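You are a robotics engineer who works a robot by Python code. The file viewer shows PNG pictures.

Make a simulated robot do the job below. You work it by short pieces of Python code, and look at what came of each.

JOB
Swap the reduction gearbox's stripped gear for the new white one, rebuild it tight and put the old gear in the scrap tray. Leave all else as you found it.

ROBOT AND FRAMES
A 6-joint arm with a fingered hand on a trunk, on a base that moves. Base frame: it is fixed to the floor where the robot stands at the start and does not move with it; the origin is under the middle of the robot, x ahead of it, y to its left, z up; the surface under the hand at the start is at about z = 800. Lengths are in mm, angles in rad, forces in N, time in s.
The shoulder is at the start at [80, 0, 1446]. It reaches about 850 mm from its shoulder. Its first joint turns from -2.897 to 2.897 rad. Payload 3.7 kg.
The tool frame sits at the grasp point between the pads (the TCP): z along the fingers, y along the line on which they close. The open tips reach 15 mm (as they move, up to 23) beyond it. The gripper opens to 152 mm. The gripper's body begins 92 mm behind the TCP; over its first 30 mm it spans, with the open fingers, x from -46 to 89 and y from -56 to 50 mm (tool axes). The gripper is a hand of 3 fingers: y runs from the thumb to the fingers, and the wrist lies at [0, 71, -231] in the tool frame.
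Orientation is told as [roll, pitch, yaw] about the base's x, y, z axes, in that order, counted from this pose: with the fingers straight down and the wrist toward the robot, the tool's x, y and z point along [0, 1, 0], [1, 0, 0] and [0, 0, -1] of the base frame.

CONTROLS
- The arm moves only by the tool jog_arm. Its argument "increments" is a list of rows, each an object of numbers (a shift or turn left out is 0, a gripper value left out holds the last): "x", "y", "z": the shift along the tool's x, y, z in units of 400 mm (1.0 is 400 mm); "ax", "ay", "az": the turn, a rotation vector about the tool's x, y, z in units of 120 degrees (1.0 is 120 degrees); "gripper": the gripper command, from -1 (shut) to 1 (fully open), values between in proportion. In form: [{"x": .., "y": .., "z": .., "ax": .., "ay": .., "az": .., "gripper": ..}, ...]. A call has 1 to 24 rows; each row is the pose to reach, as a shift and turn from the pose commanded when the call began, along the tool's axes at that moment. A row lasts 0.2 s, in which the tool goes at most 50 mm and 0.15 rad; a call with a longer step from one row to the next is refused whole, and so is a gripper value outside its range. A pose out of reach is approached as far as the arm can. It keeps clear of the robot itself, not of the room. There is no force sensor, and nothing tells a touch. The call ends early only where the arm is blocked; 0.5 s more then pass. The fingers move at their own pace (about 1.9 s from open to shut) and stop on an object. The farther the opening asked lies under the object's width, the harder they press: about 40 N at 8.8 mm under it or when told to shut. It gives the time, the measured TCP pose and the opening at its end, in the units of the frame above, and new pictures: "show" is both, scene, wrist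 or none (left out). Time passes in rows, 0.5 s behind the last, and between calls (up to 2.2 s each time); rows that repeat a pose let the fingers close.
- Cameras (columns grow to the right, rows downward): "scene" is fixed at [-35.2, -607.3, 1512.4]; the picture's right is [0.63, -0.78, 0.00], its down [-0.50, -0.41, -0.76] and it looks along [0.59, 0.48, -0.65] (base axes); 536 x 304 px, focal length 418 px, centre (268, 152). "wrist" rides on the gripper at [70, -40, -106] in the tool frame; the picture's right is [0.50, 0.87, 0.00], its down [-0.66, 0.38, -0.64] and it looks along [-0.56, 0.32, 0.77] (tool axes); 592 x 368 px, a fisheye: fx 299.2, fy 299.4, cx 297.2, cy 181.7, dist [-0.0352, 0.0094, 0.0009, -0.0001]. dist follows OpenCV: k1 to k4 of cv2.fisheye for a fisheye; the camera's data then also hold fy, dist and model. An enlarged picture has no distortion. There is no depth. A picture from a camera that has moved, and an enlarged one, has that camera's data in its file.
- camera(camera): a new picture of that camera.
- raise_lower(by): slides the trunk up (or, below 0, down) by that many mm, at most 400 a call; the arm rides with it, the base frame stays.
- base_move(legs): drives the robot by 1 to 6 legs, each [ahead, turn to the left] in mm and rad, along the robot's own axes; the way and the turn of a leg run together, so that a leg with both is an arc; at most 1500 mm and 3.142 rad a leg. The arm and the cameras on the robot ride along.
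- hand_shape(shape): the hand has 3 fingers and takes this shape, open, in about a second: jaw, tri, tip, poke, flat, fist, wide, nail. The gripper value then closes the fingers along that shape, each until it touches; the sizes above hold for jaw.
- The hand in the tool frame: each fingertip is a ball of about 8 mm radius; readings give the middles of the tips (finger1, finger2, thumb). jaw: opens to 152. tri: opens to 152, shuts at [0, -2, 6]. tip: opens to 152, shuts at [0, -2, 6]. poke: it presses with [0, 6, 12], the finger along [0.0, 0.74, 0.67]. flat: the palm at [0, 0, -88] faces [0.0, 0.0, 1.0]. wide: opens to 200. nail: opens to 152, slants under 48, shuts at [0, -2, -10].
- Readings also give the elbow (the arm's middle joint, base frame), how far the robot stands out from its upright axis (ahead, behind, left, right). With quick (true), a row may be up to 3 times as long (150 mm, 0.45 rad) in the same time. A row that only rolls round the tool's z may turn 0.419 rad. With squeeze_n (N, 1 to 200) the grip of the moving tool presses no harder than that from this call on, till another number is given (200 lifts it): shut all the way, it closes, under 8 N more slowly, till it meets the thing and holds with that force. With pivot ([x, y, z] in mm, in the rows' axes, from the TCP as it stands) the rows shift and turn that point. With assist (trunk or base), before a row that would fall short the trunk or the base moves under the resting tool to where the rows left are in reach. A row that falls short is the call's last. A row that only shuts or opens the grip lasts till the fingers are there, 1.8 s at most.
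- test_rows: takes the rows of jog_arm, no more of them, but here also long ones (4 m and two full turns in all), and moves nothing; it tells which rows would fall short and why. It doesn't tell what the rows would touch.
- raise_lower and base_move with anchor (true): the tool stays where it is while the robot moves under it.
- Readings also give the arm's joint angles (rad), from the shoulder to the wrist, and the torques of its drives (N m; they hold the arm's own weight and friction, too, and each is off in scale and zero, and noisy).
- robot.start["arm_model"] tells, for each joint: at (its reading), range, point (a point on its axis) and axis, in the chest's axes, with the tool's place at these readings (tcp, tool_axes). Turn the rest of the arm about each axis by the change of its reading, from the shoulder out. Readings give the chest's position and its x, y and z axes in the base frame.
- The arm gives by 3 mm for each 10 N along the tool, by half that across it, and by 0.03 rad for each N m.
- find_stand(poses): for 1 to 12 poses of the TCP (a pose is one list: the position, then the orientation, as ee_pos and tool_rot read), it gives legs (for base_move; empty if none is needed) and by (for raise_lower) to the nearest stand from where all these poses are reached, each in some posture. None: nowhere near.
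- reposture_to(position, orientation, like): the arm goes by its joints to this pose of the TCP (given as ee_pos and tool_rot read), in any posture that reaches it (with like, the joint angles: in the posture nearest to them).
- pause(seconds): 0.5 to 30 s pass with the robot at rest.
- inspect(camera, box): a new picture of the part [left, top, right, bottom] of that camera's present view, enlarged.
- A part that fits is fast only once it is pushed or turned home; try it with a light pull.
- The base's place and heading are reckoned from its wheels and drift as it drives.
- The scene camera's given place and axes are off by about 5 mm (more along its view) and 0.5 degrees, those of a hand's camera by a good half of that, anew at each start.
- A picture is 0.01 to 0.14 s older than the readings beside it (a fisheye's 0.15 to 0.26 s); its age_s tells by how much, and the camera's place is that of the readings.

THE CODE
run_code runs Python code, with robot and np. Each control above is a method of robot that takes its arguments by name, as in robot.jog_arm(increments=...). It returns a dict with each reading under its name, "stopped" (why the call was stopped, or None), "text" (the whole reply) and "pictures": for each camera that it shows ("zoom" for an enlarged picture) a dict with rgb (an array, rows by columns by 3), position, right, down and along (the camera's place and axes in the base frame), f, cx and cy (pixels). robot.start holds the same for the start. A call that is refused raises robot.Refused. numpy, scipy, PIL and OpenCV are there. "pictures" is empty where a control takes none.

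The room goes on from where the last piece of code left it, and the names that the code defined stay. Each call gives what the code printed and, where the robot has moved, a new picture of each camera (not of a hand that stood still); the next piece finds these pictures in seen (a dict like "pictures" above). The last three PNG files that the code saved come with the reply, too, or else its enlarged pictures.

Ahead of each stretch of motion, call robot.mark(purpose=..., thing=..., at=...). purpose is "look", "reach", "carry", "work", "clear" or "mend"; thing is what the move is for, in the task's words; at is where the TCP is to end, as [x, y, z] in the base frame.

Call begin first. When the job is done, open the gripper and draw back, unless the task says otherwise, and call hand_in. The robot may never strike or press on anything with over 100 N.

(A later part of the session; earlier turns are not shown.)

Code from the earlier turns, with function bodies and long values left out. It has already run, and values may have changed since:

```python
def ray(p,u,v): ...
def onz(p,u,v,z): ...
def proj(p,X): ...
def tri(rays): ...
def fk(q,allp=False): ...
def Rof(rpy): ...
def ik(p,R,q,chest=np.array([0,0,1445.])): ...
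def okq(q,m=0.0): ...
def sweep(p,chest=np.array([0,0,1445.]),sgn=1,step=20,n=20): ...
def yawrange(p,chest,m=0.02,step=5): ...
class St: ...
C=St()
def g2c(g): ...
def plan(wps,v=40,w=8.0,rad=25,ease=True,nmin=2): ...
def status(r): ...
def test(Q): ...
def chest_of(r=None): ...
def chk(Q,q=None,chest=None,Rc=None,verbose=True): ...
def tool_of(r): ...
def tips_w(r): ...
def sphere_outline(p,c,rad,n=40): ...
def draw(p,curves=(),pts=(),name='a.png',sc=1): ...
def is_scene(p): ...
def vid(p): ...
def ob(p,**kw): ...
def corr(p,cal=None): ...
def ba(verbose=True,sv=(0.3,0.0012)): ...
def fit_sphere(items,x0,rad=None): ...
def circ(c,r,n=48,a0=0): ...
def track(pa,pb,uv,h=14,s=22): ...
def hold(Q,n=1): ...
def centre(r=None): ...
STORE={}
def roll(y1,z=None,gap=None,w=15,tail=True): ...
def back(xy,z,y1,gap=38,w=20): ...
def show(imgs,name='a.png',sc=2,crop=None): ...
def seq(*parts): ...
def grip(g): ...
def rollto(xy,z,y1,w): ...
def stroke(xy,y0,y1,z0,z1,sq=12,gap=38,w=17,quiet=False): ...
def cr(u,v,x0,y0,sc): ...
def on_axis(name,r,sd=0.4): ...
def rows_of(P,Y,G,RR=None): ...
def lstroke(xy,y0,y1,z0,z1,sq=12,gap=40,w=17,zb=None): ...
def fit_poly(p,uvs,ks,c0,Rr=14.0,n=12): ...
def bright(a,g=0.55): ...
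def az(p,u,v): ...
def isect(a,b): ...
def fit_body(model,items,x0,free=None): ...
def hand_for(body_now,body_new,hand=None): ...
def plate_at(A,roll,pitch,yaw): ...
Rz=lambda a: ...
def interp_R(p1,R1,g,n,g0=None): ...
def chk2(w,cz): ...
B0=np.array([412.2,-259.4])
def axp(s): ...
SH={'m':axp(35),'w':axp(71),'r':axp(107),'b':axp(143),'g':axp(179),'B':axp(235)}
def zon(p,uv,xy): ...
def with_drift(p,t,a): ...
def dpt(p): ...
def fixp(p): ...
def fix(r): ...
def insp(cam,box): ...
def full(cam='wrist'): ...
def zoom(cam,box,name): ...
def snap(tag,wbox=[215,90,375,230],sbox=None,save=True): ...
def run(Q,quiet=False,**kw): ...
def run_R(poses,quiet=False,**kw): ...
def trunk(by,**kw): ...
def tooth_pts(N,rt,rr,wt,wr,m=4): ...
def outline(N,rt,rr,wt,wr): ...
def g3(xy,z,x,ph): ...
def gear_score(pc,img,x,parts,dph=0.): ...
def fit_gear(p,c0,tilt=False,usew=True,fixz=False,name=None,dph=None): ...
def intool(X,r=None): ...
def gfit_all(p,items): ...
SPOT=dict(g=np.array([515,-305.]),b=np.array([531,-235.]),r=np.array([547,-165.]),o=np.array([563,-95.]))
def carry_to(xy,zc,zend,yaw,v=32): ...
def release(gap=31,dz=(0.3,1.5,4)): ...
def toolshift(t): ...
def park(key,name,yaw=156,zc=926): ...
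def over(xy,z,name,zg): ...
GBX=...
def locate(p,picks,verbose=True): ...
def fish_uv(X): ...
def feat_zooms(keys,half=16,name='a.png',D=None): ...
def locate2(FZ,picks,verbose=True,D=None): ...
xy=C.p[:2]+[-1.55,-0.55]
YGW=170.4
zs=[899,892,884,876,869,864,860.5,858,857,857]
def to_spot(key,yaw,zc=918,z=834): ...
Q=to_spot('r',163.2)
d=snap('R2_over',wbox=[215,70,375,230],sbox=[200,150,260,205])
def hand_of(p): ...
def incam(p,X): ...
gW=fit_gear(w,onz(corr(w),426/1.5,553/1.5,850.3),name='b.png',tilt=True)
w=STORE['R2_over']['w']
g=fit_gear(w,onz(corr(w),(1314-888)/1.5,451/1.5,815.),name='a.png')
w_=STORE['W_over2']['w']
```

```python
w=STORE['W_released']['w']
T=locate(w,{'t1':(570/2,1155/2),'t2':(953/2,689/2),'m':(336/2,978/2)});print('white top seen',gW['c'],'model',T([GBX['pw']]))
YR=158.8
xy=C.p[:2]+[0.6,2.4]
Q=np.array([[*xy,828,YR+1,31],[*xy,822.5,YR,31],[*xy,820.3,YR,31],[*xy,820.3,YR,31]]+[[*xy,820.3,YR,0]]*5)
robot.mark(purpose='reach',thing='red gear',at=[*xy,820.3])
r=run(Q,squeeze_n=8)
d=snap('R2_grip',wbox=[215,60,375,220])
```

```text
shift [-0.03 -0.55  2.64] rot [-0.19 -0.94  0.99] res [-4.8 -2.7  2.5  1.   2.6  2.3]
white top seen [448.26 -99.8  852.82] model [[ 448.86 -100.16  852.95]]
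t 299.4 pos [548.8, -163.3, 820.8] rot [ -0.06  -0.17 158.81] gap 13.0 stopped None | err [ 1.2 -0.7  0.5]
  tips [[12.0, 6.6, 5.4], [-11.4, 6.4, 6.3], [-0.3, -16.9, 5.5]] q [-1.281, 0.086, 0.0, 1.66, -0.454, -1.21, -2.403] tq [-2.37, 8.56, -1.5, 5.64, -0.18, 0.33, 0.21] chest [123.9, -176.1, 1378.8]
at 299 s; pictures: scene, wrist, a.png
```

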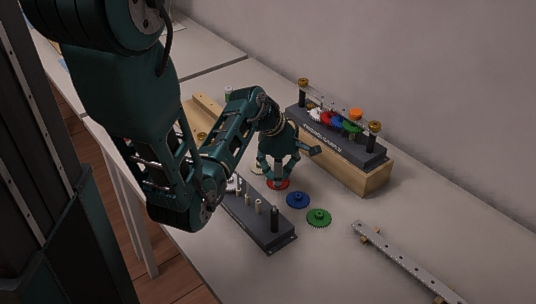

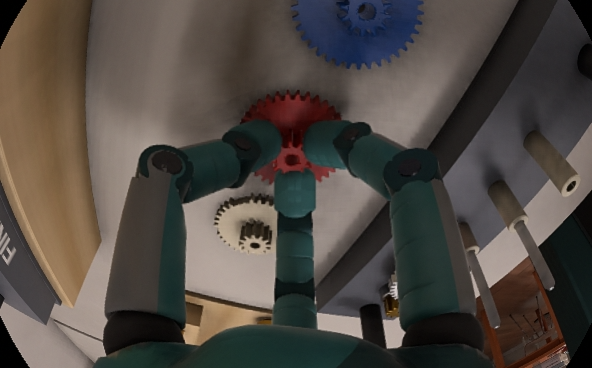

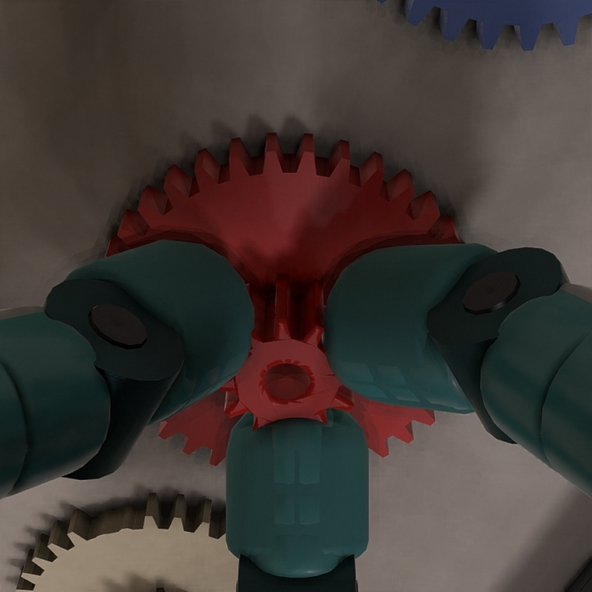

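```python
def to_shaft(xy,yaw,z=920.5,zc=927):
    p=C.p.copy();xy=np.array(xy,float)
    return hold(plan([(p[0],p[1],p[2]+30,C.yaw,0),(*(p[:2]*0.9+0.1*xy),zc,C.yaw+1,0),(*(xy*0.9+0.1*p[:2]),zc,yaw,0),(*xy,z,yaw,0)],v=38,w=8,rad=22),2)
Q=to_shaft((438.6,-135.7),167.2);print(Q.round(1));assert chk(Q,verbose=False)[0]
robot.mark(purpose='carry',thing='red gear to its shaft',at=[438.6,-135.7,866])
r=run(Q)
d=snap('R2_overshaft',wbox=[215,60,375,220],save=False)
GBX['sp4']=(427,-204,861)
FZ=feat_zooms(['t3','t1','sA','sB'],name='b.png')
show([d['w']],'a.png',2)
```

```text
[[ 547.5 -162.6  840.6  158.8    0. ]
 [ 544.2 -161.8  874.2  159.1    0. ]
 [ 539.3 -160.6  907.6  159.6    0. ]
 [ 516.1 -154.8  926.9  161.5    0. ]
 [ 483.3 -146.7  927.   164.3    0. ]
 [ 450.5 -138.6  925.8  166.9    0. ]
 [ 438.6 -135.7  920.5  167.2    0. ]
 [ 438.6 -135.7  920.5  167.2    0. ]
 [ 438.6 -135.7  920.5  167.2    0. ]]
t 301.7 pos [438.2, -136.1, 921.4] rot [ -0.29  -0.06 167.  ] gap 13.1 stopped None | err [-0.4 -0.4  0.9]
  tips [[12.0, 6.6, 5.4], [-11.4, 6.4, 6.3], [-0.3, -16.9, 5.5]] q [-1.506, -0.113, 0.0, 2.278, -0.463, -1.618, -2.522] tq [-2.31, 5.75, -1.17, 5.55, -0.18, 0.34, 0.24] chest [123.9, -176.2, 1378.8]
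at 302 s; pictures: scene, wrist, b.png, a.png
```

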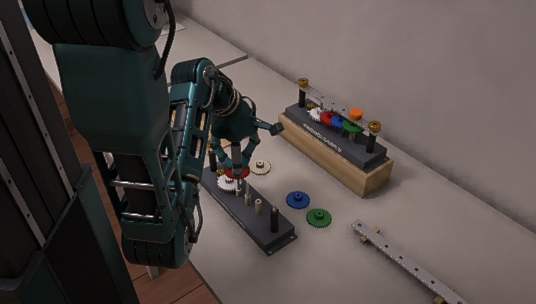

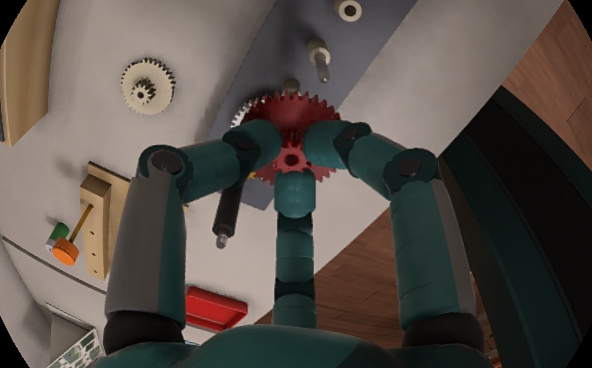

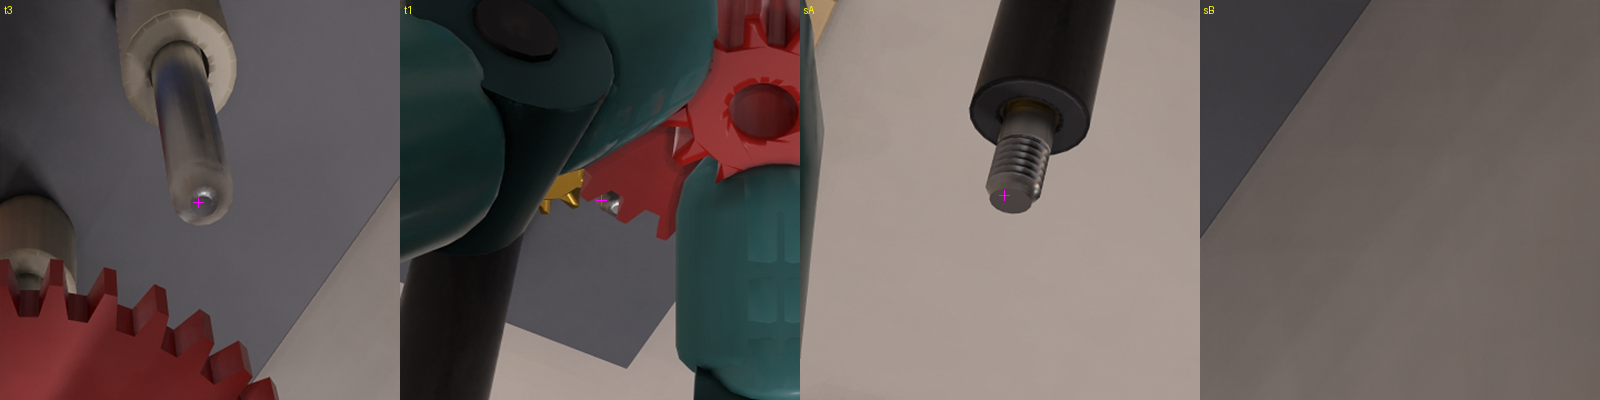

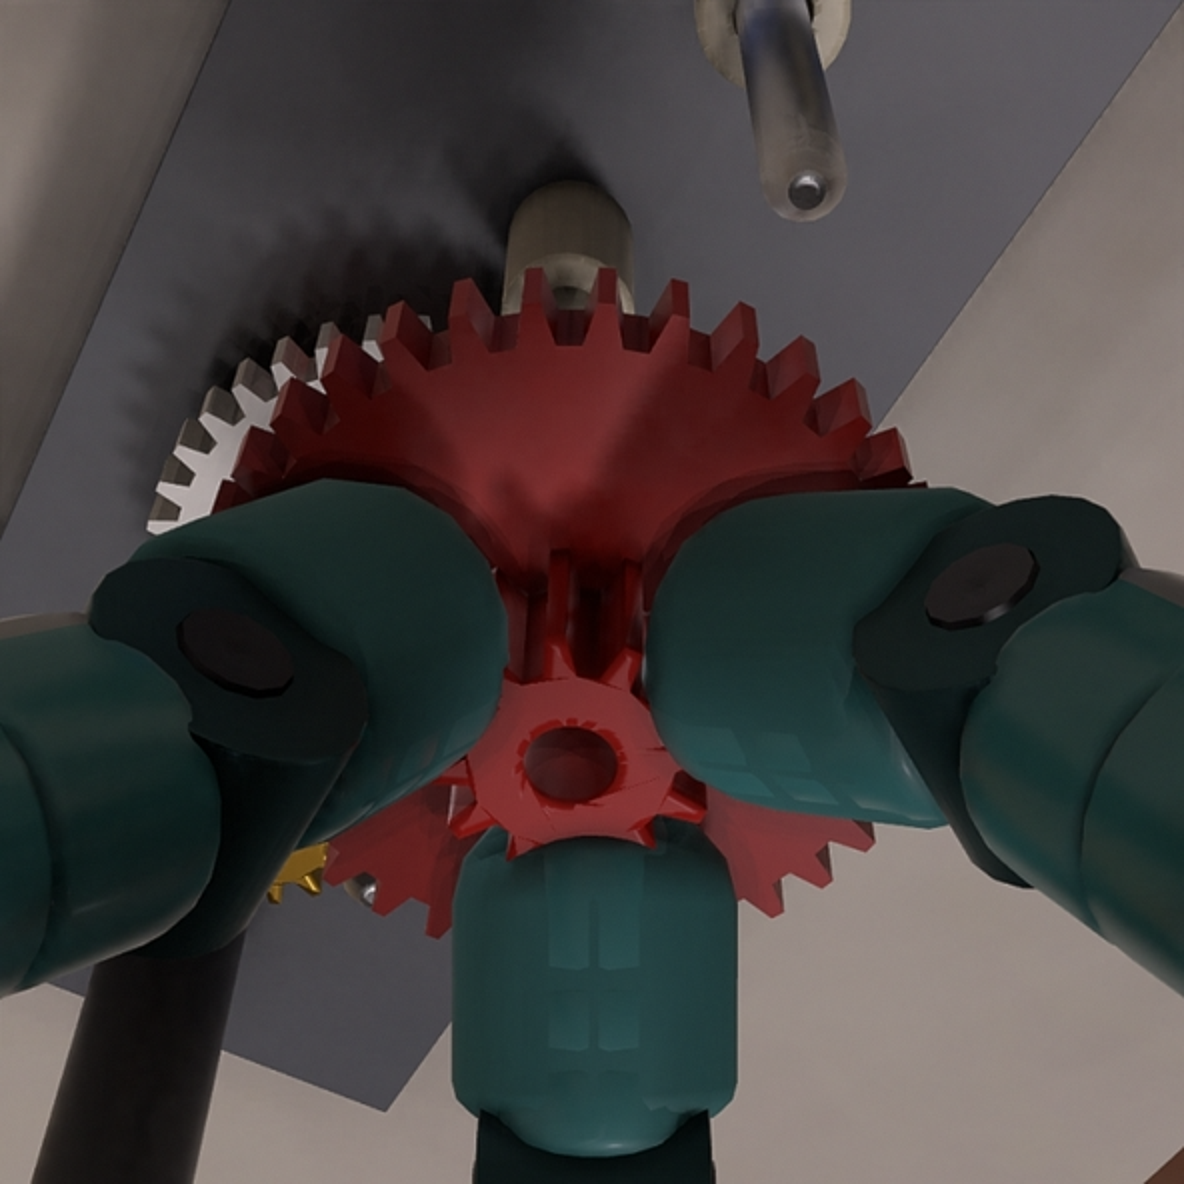

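```python
T=locate2(FZ,{'t3':(205,201),'t1':(210,203),'sA':(210,199)})
w=STORE['R2_overshaft']['w'];g=fit_gear(w,onz(corr(w),571/2-.25,765/2-.25,915.),name='a.png',tilt=True);print(g,incam(w,g['c']))
print('shaft',T([GBX['t2']])[0], 'offset',g['c']-T([GBX['t2']])[0])
w_=STORE['R2_grip']['w'];g_=fit_gear(w_,onz(corr(w_),287,382,815.),fixz=True);print(g_,w_['position'],w['position'])
```

```text
shift [-0.75 -0.41  0.55] rot [ 0.07 -0.01  0.22] res px [ 1.3  0.5 -2.7 -0.5  1.2 -0.1]
{'c': array([ 438.87, -136.22,  915.65]), 'php': np.float64(20.588165362168553), 'phw': np.float64(2.535619602463229), 'tilt': array([0.35, 1.23]), 'score': np.float64(0.91032339895929)} [ 0.55 -1.14  6.84]
shaft [ 439.9  -135.08  890.71] offset [-1.03 -1.14 24.94]
{'c': array([ 548.05, -163.41,  815.  ]), 'php': np.float64(10.368737579471064), 'phw': np.float64(2.9442952497833215), 'tilt': array([0., 0.]), 'score': np.float64(0.8294966549759583)} [ 559.17 -241.36  926.  ] [ 461.1  -213.21 1028.1 ]
at 302 s; pictures: a.png
```

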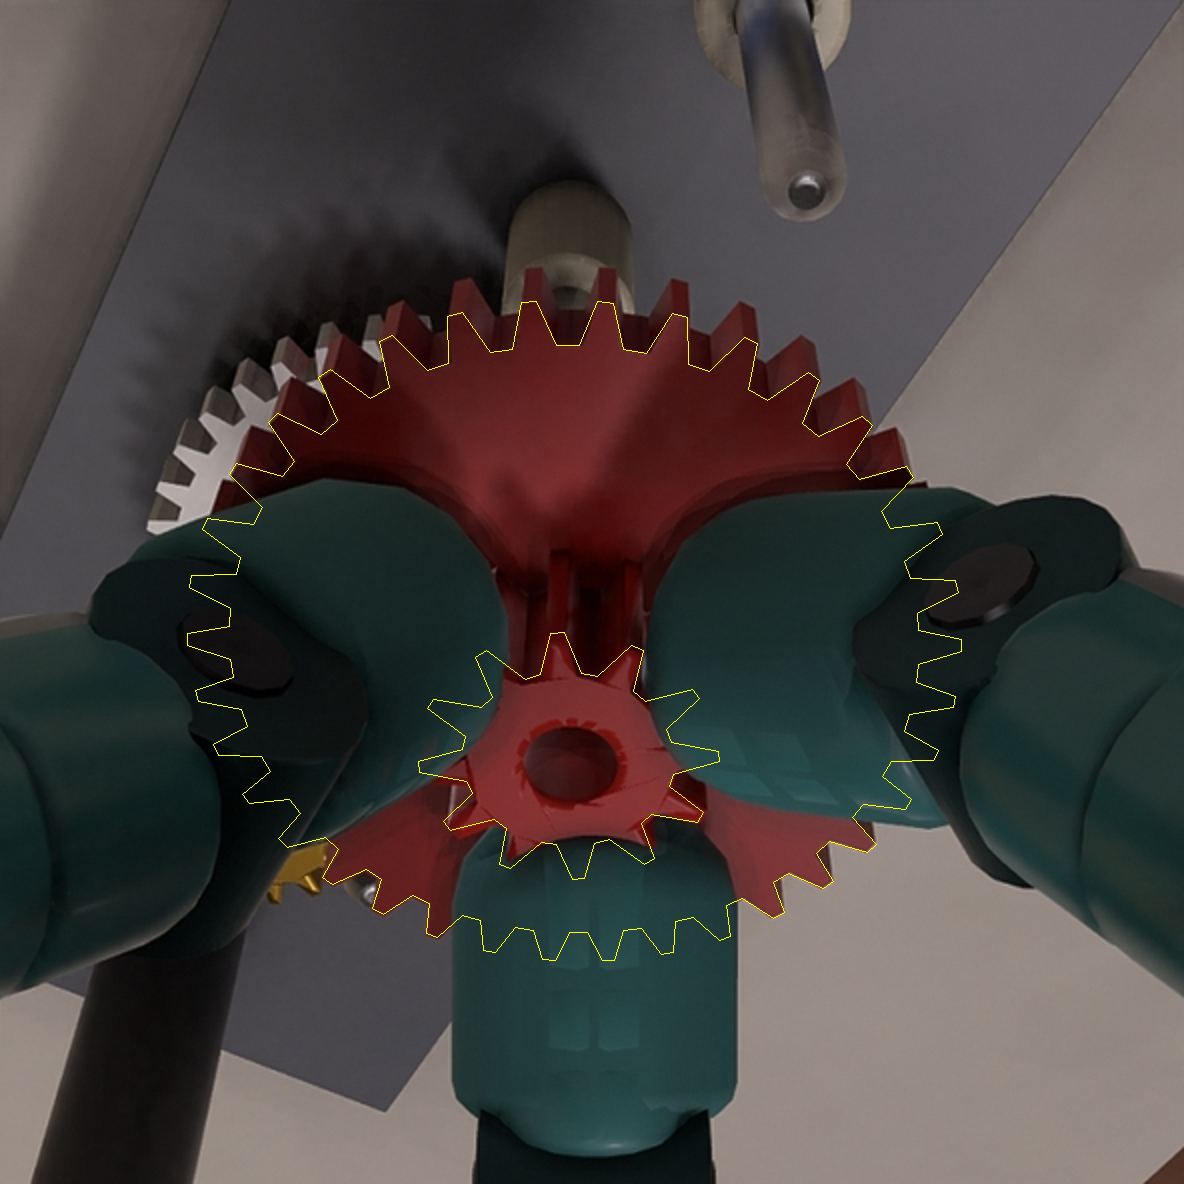

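```python
def slide_on(xy,yaw,zend,tag,ref,uv):
    Q=np.array([[*xy,z,yaw,0] for z in (917.5,914.5,911.5,908,904)])
    run(Q,quiet=True)
    d=snap(tag+'_ontip',wbox=[215,60,375,220],save=False)
    q,m=track(ref,d['w'],uv,h=30,s=25);print('gear shift in hand px',q-np.array(uv),m)
    if np.abs(q-np.array(uv)).max()>9: show([ref,d['w']],'a.png',1.5);return False
    zs=[z for z in (899,892,885,878,871) if z>zend+7]+[zend+6,zend+3,zend+1,zend,zend]
    run(np.array([[*xy,z,yaw,0] for z in zs]))
    d=snap(tag+'_seated',wbox=[215,60,375,220],save=False)
    q,m=track(ref,d['w'],(uv[0],uv[1]-190),h=30,s=25);print('gear shift in hand px',q-np.array((uv[0],uv[1]-190)),m)
    show([ref,d['w']],'a.png',1.5);return True
xy=C.p[:2]+[0.9,0.9]
robot.mark(purpose='carry',thing='red gear onto its shaft',at=[*xy,864])
print(slide_on(xy,165.6,864.2,'R2',STORE['R2_overshaft']['w'],(285,382)))
```

```text
gear shift in hand px [0.13 1.  ] 0.9701134
t 305.5 pos [438.7, -134.7, 866.1] rot [ -0.23  -0.06 165.68] gap 13.6 stopped None | err [-0.8  0.1  1.9]
  tips [[11.3, 7.0, 5.9], [-11.0, 6.9, 5.7], [-0.3, -16.9, 5.5]] q [-1.511, -0.162, 0.0, 2.1, -0.483, -1.428, -2.395] tq [-2.31, 4.11, -1.34, 4.98, -0.04, 0.23, 0.31] chest [123.9, -174.2, 1377.6]
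gear shift in hand px [-1.67  3.18] 0.9595214
True
at 305 s; pictures: scene, wrist, a.png
```

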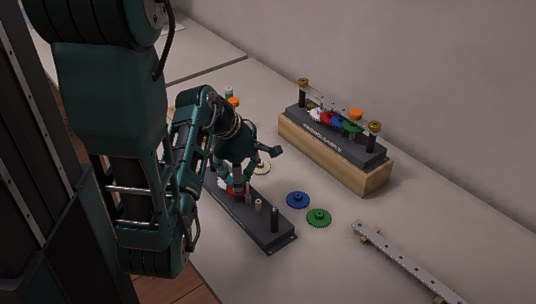

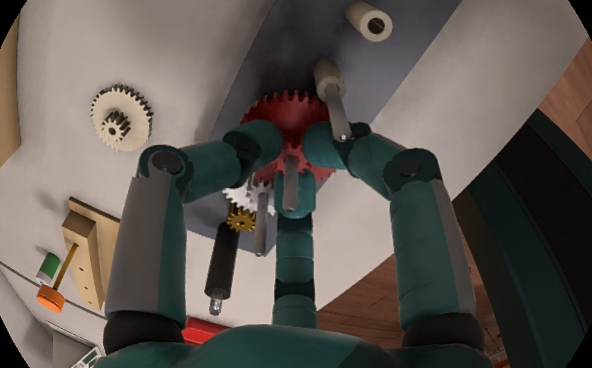

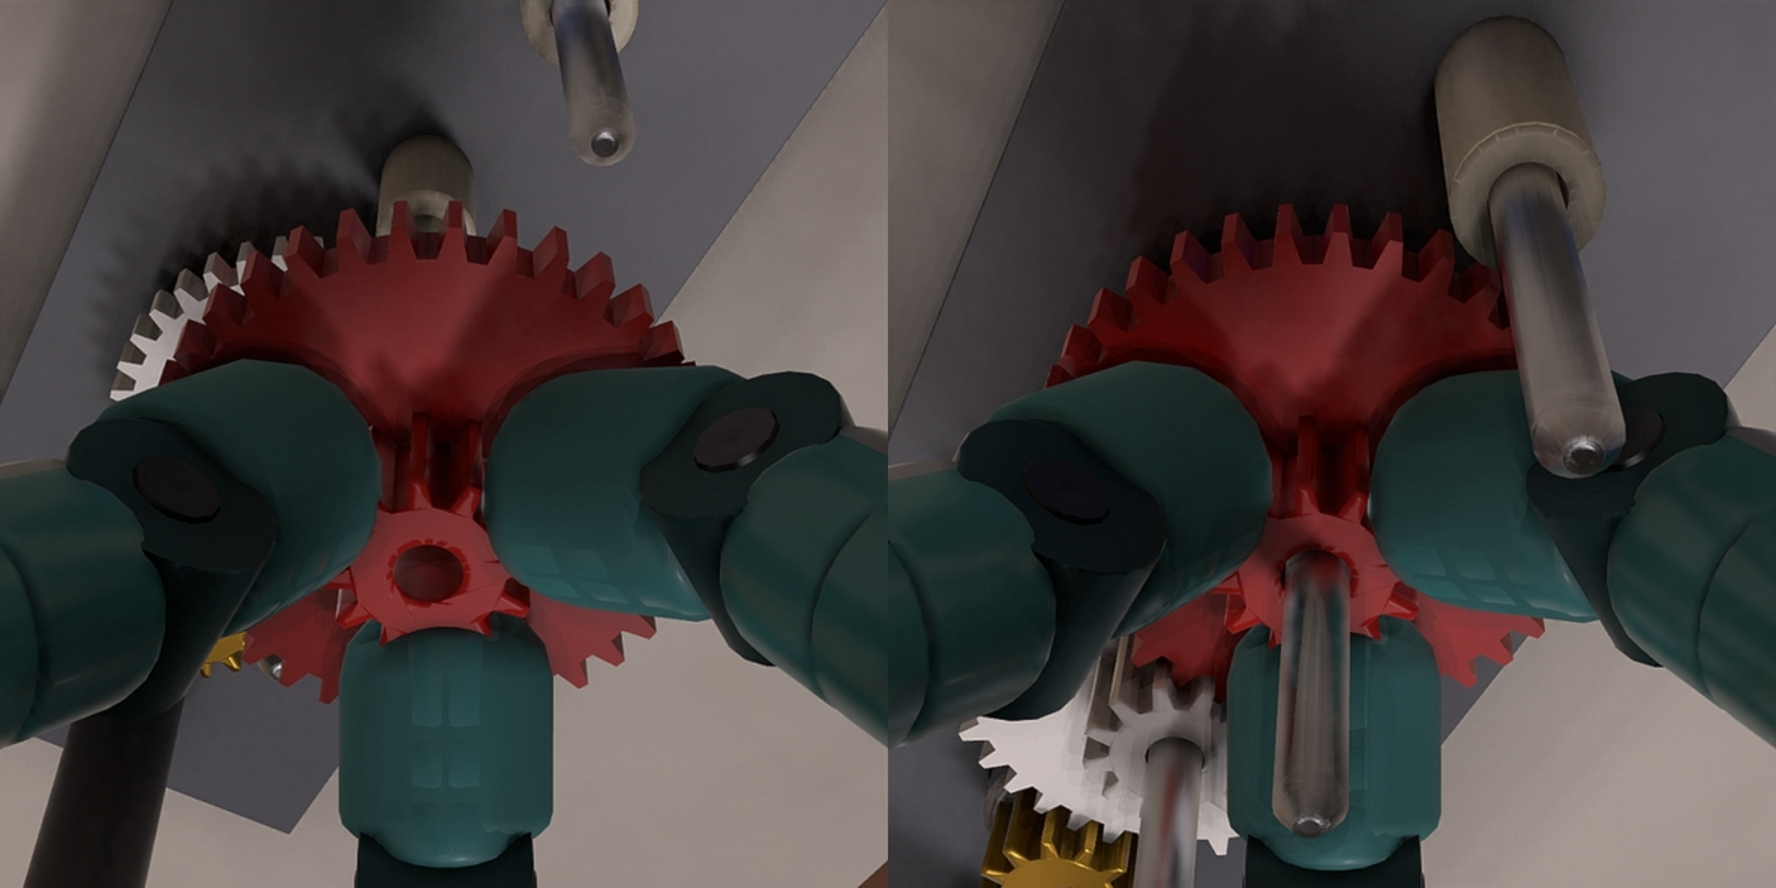

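```python
z=insp('wrist',[335,0,405,70]);show([z],'a.png',2);ZS=z
FZ=feat_zooms(['t3','t2','t1','sA'],name='b.png')
zs=insp('scene',[240,185,280,225]);show([zs],'c.png',2);ZSS=zs
```

```text
at 305 s; pictures: a.png, b.png, c.png
```

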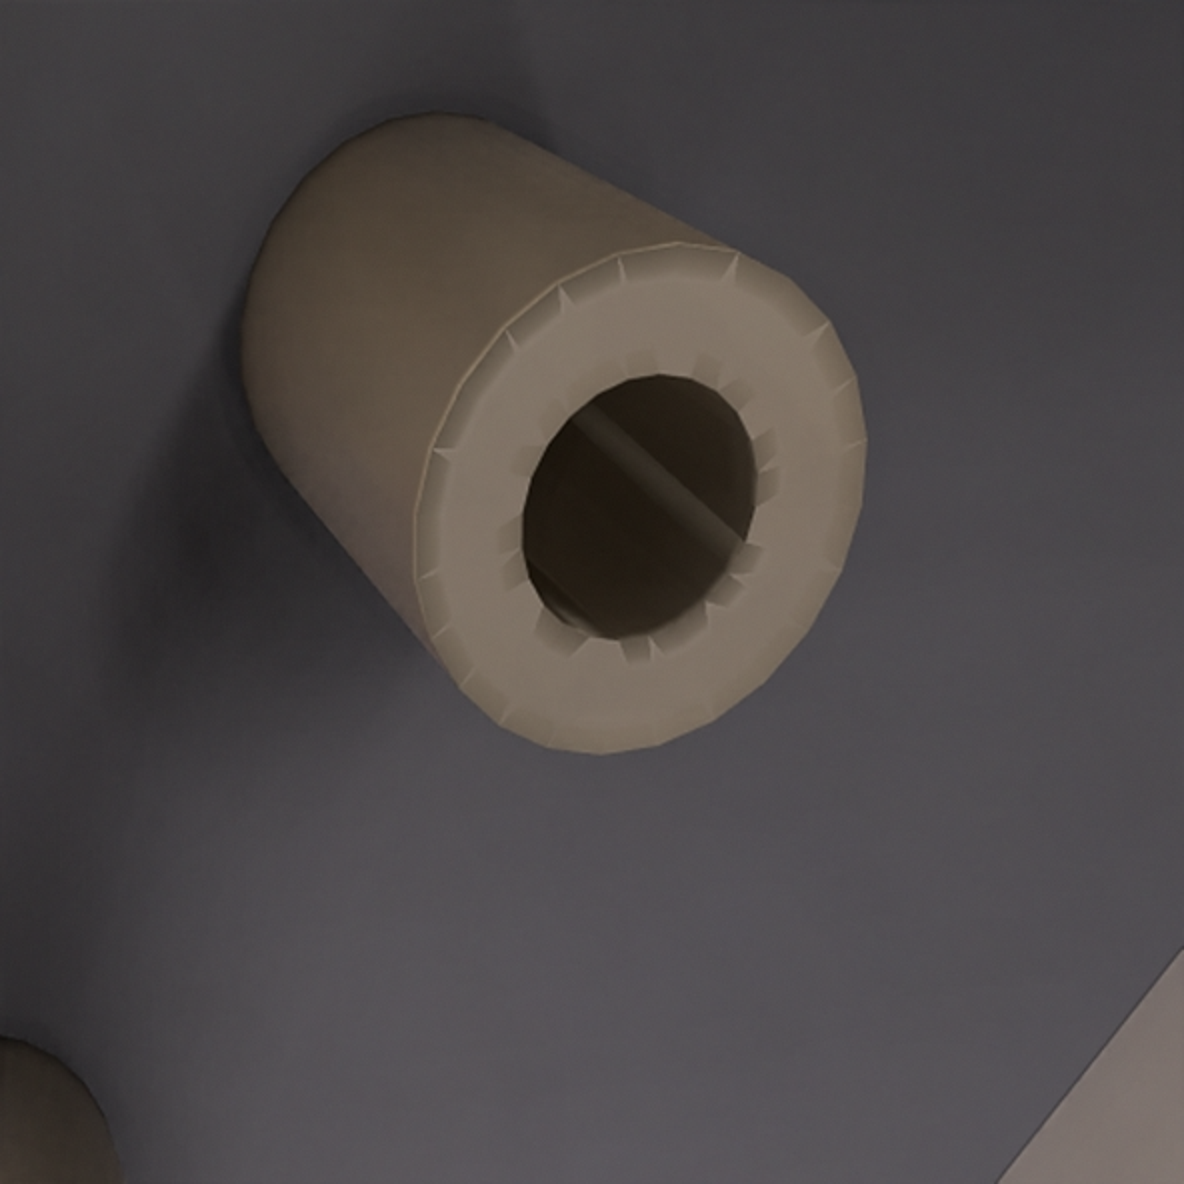

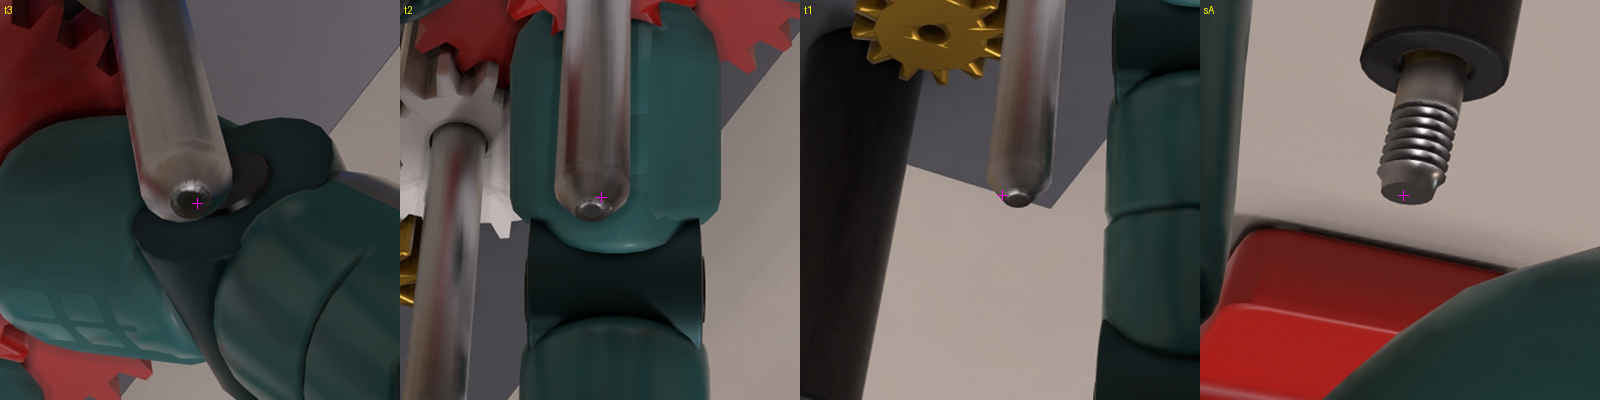

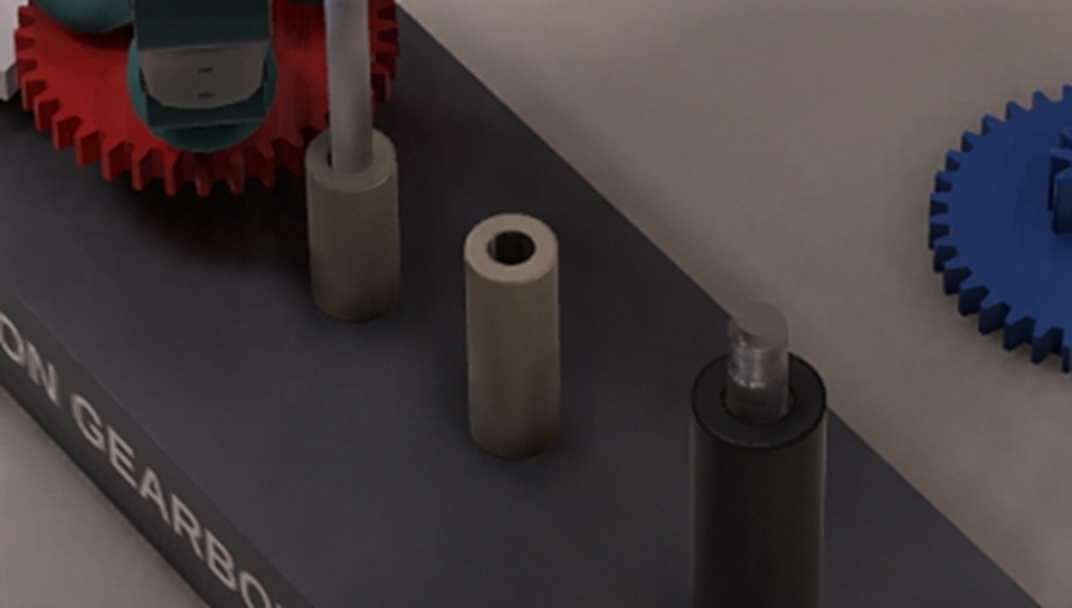

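```python
T=locate2(FZ,{'t3':(190,203),'t1':(217,200),'sA':(207,193),'t2':(190,211)})
pc=corr(ZS)
def circ(c,r,n=60):
    th=np.linspace(0,2*np.pi,n);return np.c_[c[0]+r*np.cos(th),c[1]+r*np.sin(th),c[2]+0*th]
zt=T([[424.6,-204.9,860.6]])[0];zb=T([[424.6,-204.9,821.6]])[0]
ct=onz(pc,641/2-.25,505/2-.25,zt[2]);print('top',ct,'nominal',zt)
draw(pc,[proj(pc,circ(ct,6.5)),proj(pc,circ(ct,3.3)),proj(pc,circ([ct[0],ct[1],zb[2]],6.5))],[],'a.png',1)
sc_=corr(ZSS)
print('scene top',onz(sc_,511/2-.25,247/2-.25,860.6),'scene stud B',onz(sc_,759/2-.25,322/2-.25,895.4),B0, 'spacer3 top', onz(sc_,352/2-.25,158/2-.25,851.3),SH['b'])
```

```text
shift [-0.08  0.2   0.33] rot [-0.33  0.15  0.66] res px [ -0.1   7.  -20.2   0.3   7.5   4.9  12.3 -12. ]
top [ 428.41 -204.84  861.55] nominal [ 425.54 -205.12  861.55]
scene top [ 426.15 -205.04  860.6 ] scene stud B [ 411.85 -260.05  895.4 ] [ 412.2 -259.4] spacer3 top [ 431.58 -170.42  851.3 ] [ 432.55 -169.75]
at 305 s; pictures: a.png
```

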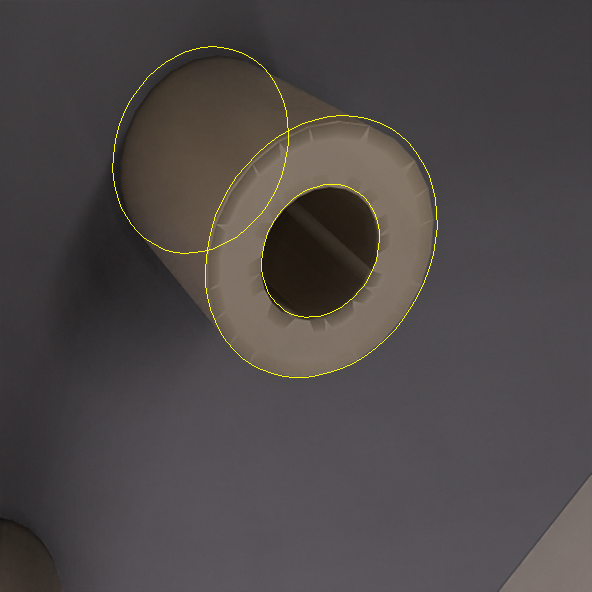

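```python
p=C.p.copy();y0=C.yaw
robot.mark(purpose='clear',thing='red gear',at=[p[0],p[1],915])
run(np.array([[p[0],p[1],p[2]+0.3,y0,24],[p[0],p[1],p[2]+1.2,y0,29],[p[0],p[1],p[2]+4,y0,29]]),quiet=True)
SP=np.array([426.8,-204.4]);tgt=SP+[-0.6,-0.8]
Q=hold(plan([(p[0],p[1],916,167.2,29),(*tgt,916,167.2,27),(*tgt,880,167.2,27)],v=34,w=8,rad=12),2);print(Q.round(1));assert chk(Q,verbose=False)[0]
robot.mark(purpose='mend',thing='spacer of the green gear',at=[*SP,862])
r=run(Q)
d=snap('S_over',wbox=[215,60,375,220],sbox=[205,150,285,225])
FZ=feat_zooms(['t3','t2','t1','sB'],name='c.png')
```

```text
[[ 439.5 -134.8  885.8  166.2   29. ]
 [ 438.8 -138.8  913.8  167.1   28.9]
 [ 433.4 -167.1  916.   167.2   28.1]
 [ 428.  -195.8  915.8  167.2   27.3]
 [ 426.2 -205.2  891.7  167.2   27. ]
 [ 426.2 -205.2  880.   167.2   27. ]
 [ 426.2 -205.2  880.   167.2   27. ]
 [ 426.2 -205.2  880.   167.2   27. ]]
t 309.1 pos [425.7, -205.5, 881.7] rot [ -0.17  -0.11 167.06] gap 27.5 stopped None | err [-0.5 -0.3  1.7]
  tips [[18.6, 10.8, 5.8], [-18.6, 10.5, 5.8], [0.3, -22.5, 6.1]] q [-1.225, -0.283, 0.0, 2.257, -0.316, -1.349, -2.677] tq [-3.09, 2.8, -1.26, 5.86, -0.26, 0.46, 0.3] chest [124.1, -174.3, 1377.6]
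at 309 s; pictures: scene, wrist, a.png, b.png, c.png
```

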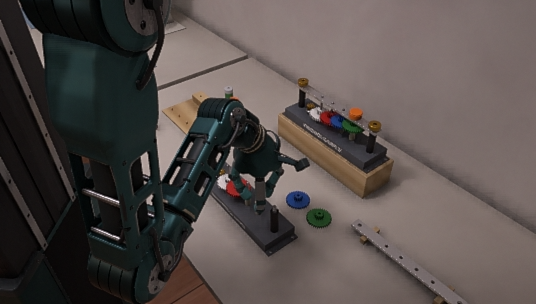

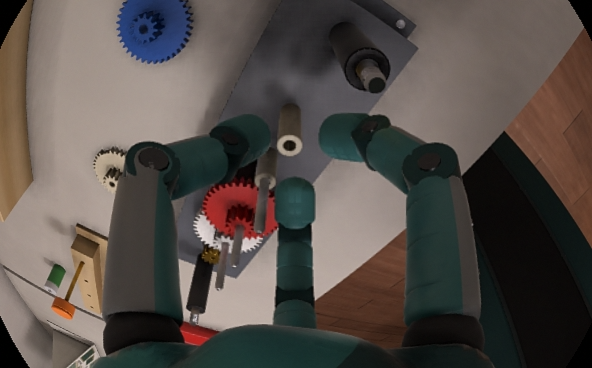

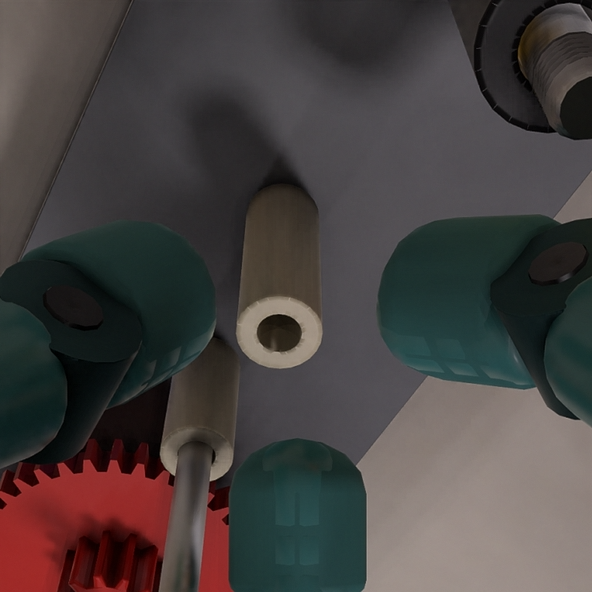

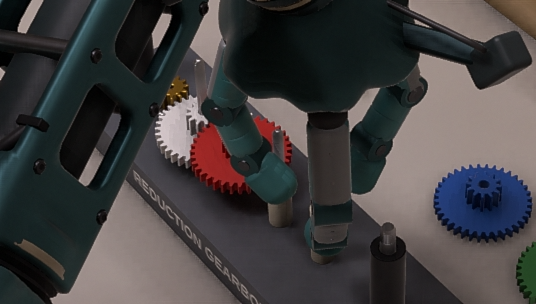

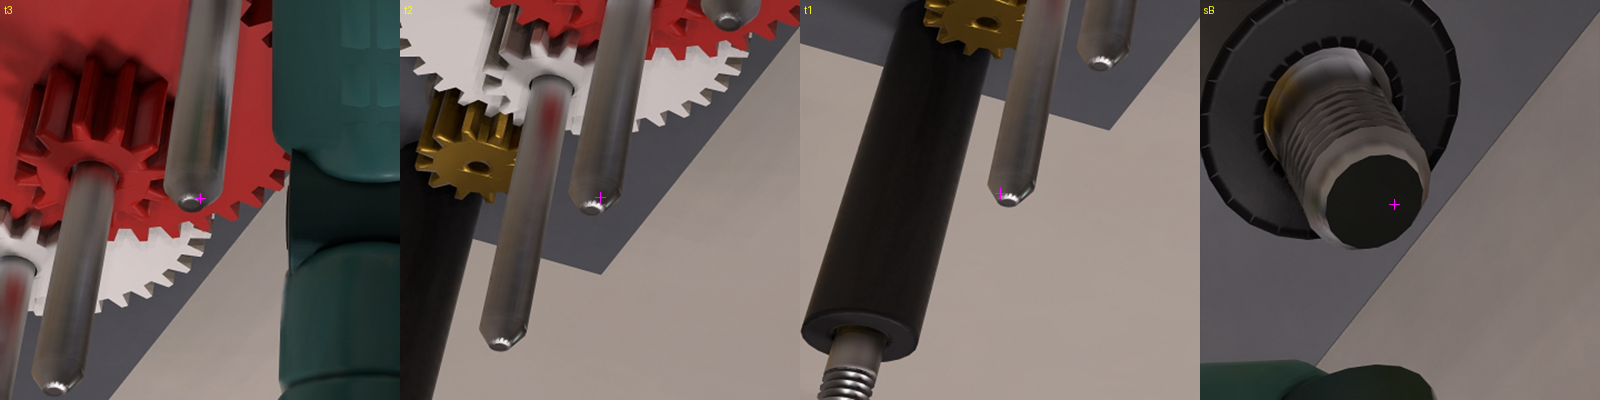

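```python
FZ=feat_zooms(['sA','m','sB','bA1'],name='c.png')
z=insp('wrist',[255,95,325,165]);ZS=z;show([z],'a.png',2)
```

```text
at 309 s; pictures: c.png, a.png
```

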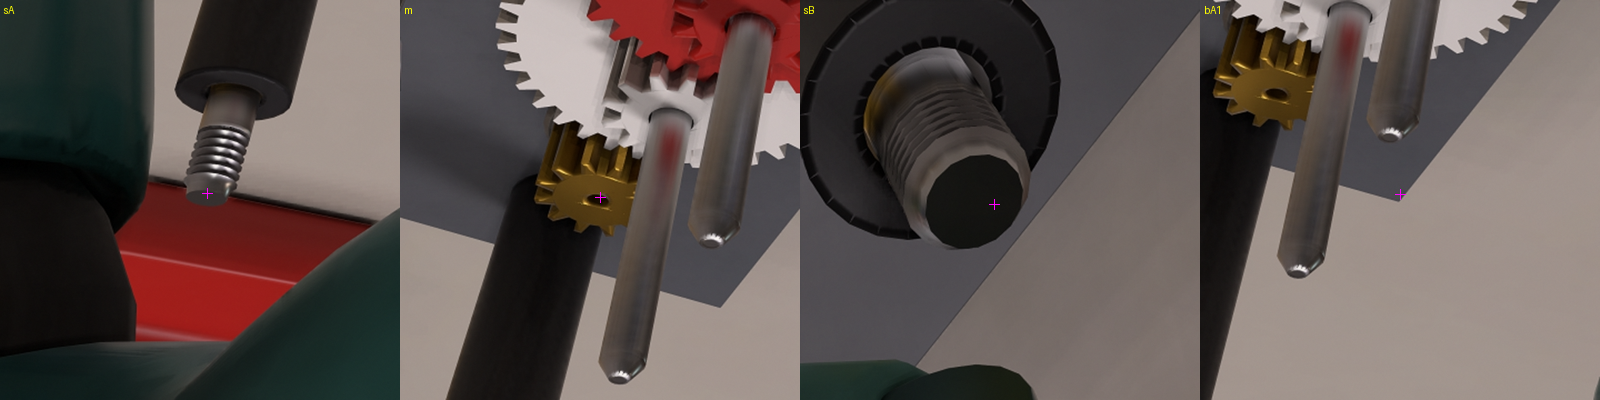

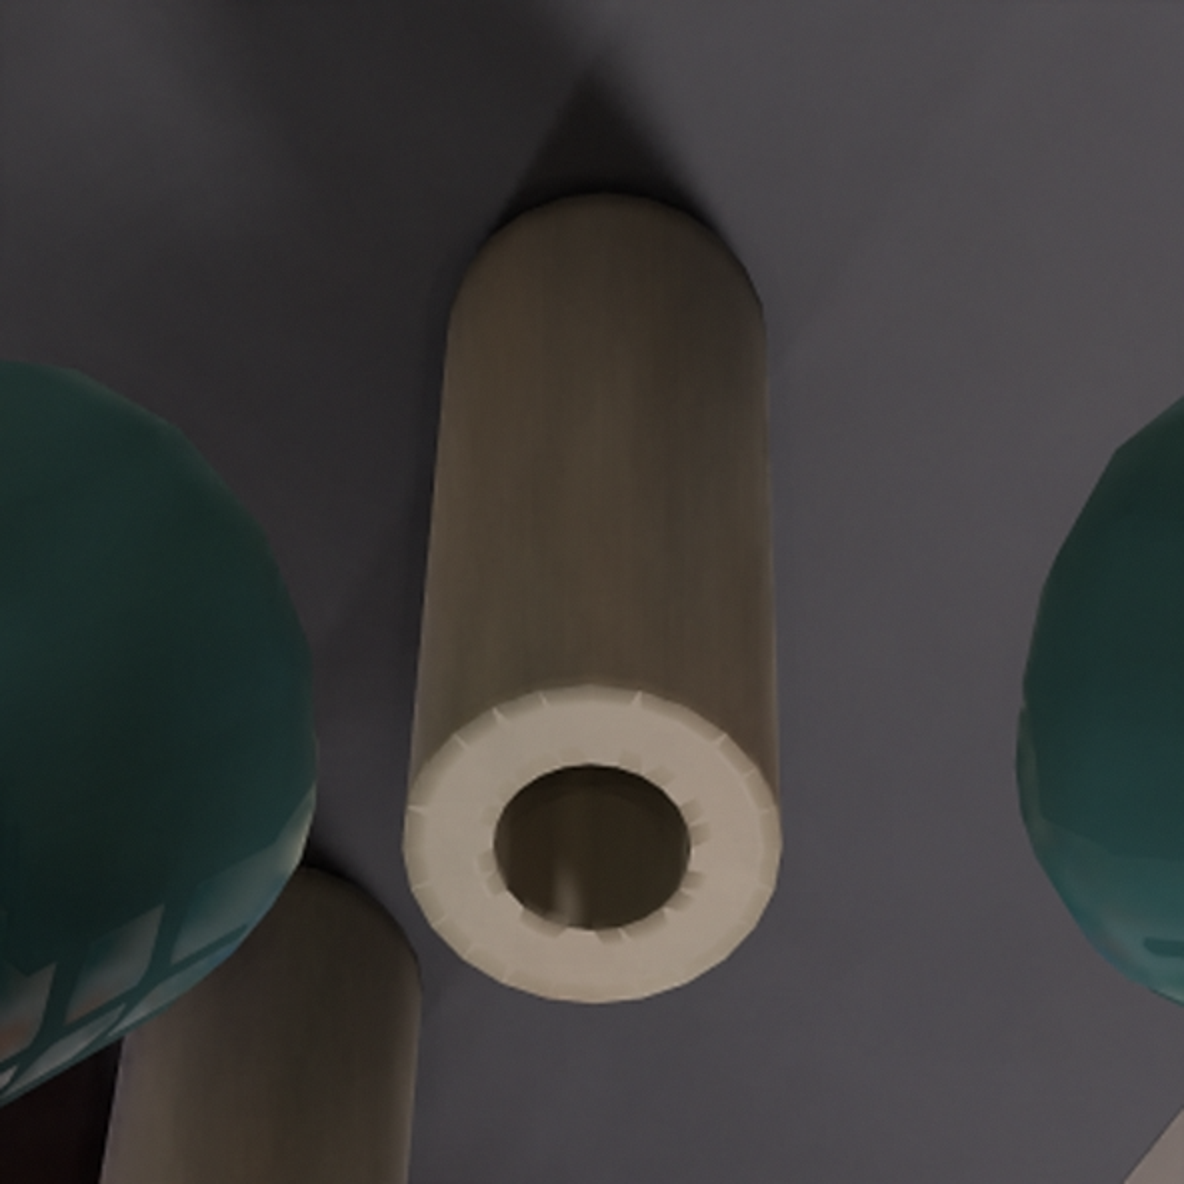

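```python
T=locate2(FZ,{'sA':(206,197),'m':(197,200),'sB':(174,202),'bA1':(199,201)})
pc=corr(ZS)
S4=np.array([*SH['g']])
zt=T([[*S4,860.6]])[0];zb=T([[*S4,821.6]])[0]
ct=onz(pc,593/2-.25,846/2-.25,zt[2]);print('top',ct,'nominal',zt,'off',ct-zt,'in hand',incam(ZS,ct))
draw(pc,[proj(pc,circ(ct,6.3)),proj(pc,circ(ct,3.3)),proj(pc,circ([ct[0],ct[1],zb[2]],6.3))],[],'a.png',1)
print(hand_of(ZS)[0],C.p)
```

```text
shift [0.4  0.67 0.08] rot [ 0.24 -0.01  0.22] res px [-1.5  0.6  1.1  1.5  0.   0.1  0.5 -3.2]
top [ 428.19 -204.42  860.2 ] nominal [ 425.41 -204.24  860.2 ] off [ 2.77 -0.18  0.  ] in hand [-1.33 -1.61 20.3 ]
[ 426.35 -205.42  880.49] [ 426.2 -205.2  880. ]
at 309 s; pictures: a.png
```

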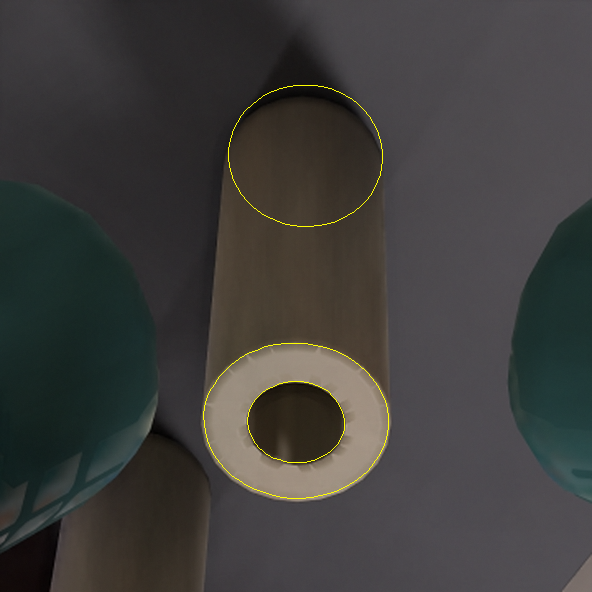

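```python
xy=np.array([427.6,-203.7]);YS=170.3
Q=np.array([[*xy,873,YS,27],[*xy,866,YS,27],[*xy,862,YS,27],[*xy,861.3,YS,27],[*xy,861.3,YS,27]]+[[*xy,861.3,YS,0]]*5)
assert chk(Q,verbose=False)[0]
robot.mark(purpose='mend',thing='spacer of the green gear',at=[*xy,861.3])
r=run(Q,squeeze_n=8)
d=snap('S_grip',wbox=[245,90,345,190])
FZ=feat_zooms(['sA','m','sB','bA1'],name='c.png')
```

```text
t 312.0 pos [427.0, -203.7, 861.4] rot [ -0.11  -0.17 170.38] gap 9.5 stopped None | err [-0.6  0.   0.1]
  tips [[12.4, 7.2, 5.6], [-9.3, 5.1, 6.1], [0.7, -12.1, 5.4]] q [-1.215, -0.295, 0.0, 2.194, -0.279, -1.26, -2.719] tq [-2.41, 3.14, -1.39, 6.35, -0.1, 0.46, 0.25] chest [124.2, -174.1, 1377.6]
at 312 s; pictures: scene, wrist, a.png, c.png
```

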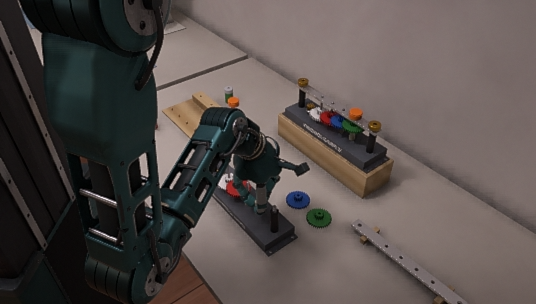

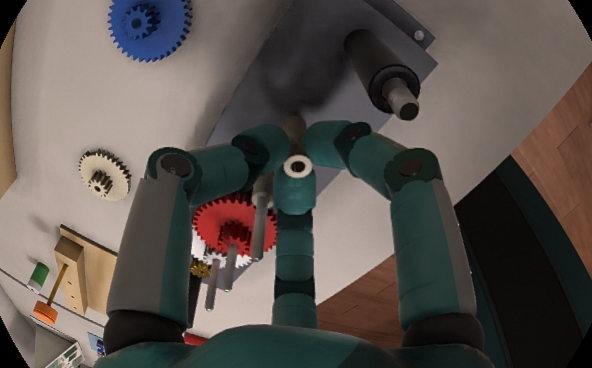

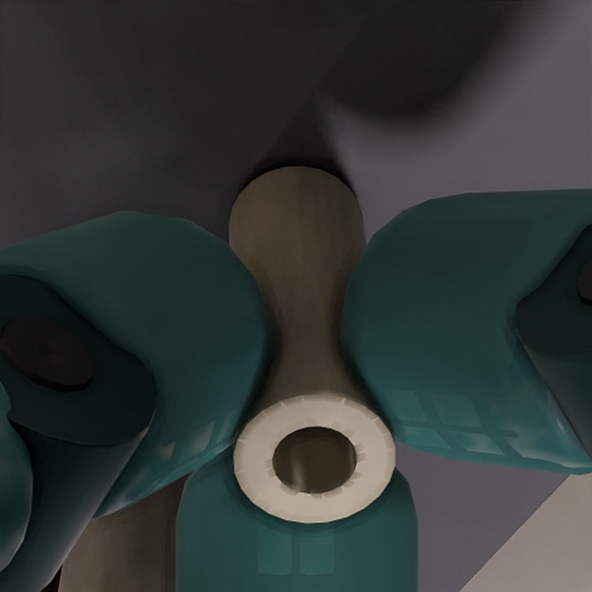

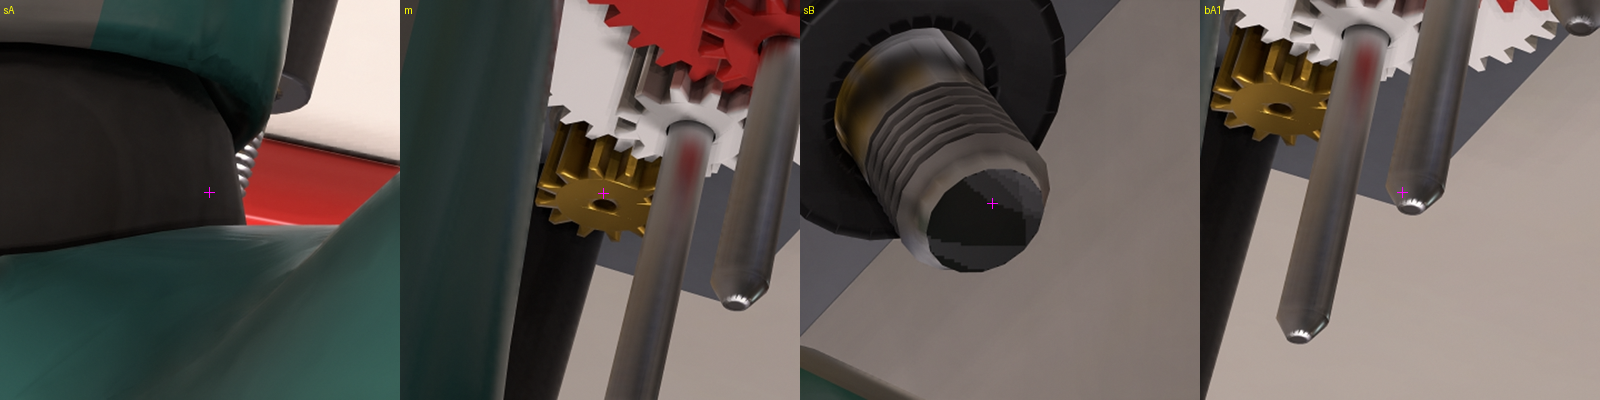

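```python
def spacer_state(ZS,T,top_uv,foot_uv,name='a.png'):
    pc=corr(ZS);zt=T([[*S4,860.]])[0];zb=T([[*S4,821.6]])[0]
    ct=onz(pc,*top_uv,zt[2]);f=onz(pc,*foot_uv,zb[2]+0.3)
    dirv=f[:2]-pc['position'][:2];dirv/=np.linalg.norm(dirv);cb=np.r_[f[:2]+6.2*dirv,zb[2]]
    draw(pc,[proj(pc,circ(ct,6.3)),proj(pc,circ(cb,6.3)),proj(pc,circ(zb,3.))],[],name,2)
    print('top off',ct-zt,'foot off',cb-zb,'top in hand',incam(ZS,ct));return ct-zt,cb-zb
print('before:');spacer_state(ZS,T,(593/2-.25,846/2-.25),(304,96.5))
T=locate2(FZ,{'m':(204,206),'sB':(185,220)})
o=spacer_state(STORE['S_grip']['w'],T,(314.5,460),(296.5,166))
```

```text
before:
top off [2.67 0.2  0.  ] foot off [2.89 0.46 0.  ] top in hand [-3.94 -5.8  20.86]
shift [-0.03  0.74  1.29] rot [0.09 0.01 0.29] res px [-0.3 -0.5  0.1  0.1]
top off [0.59 0.4  0.  ] foot off [2.1  1.19 0.  ] top in hand [1.52 1.62 1.43]
at 312 s; pictures: a.png
```

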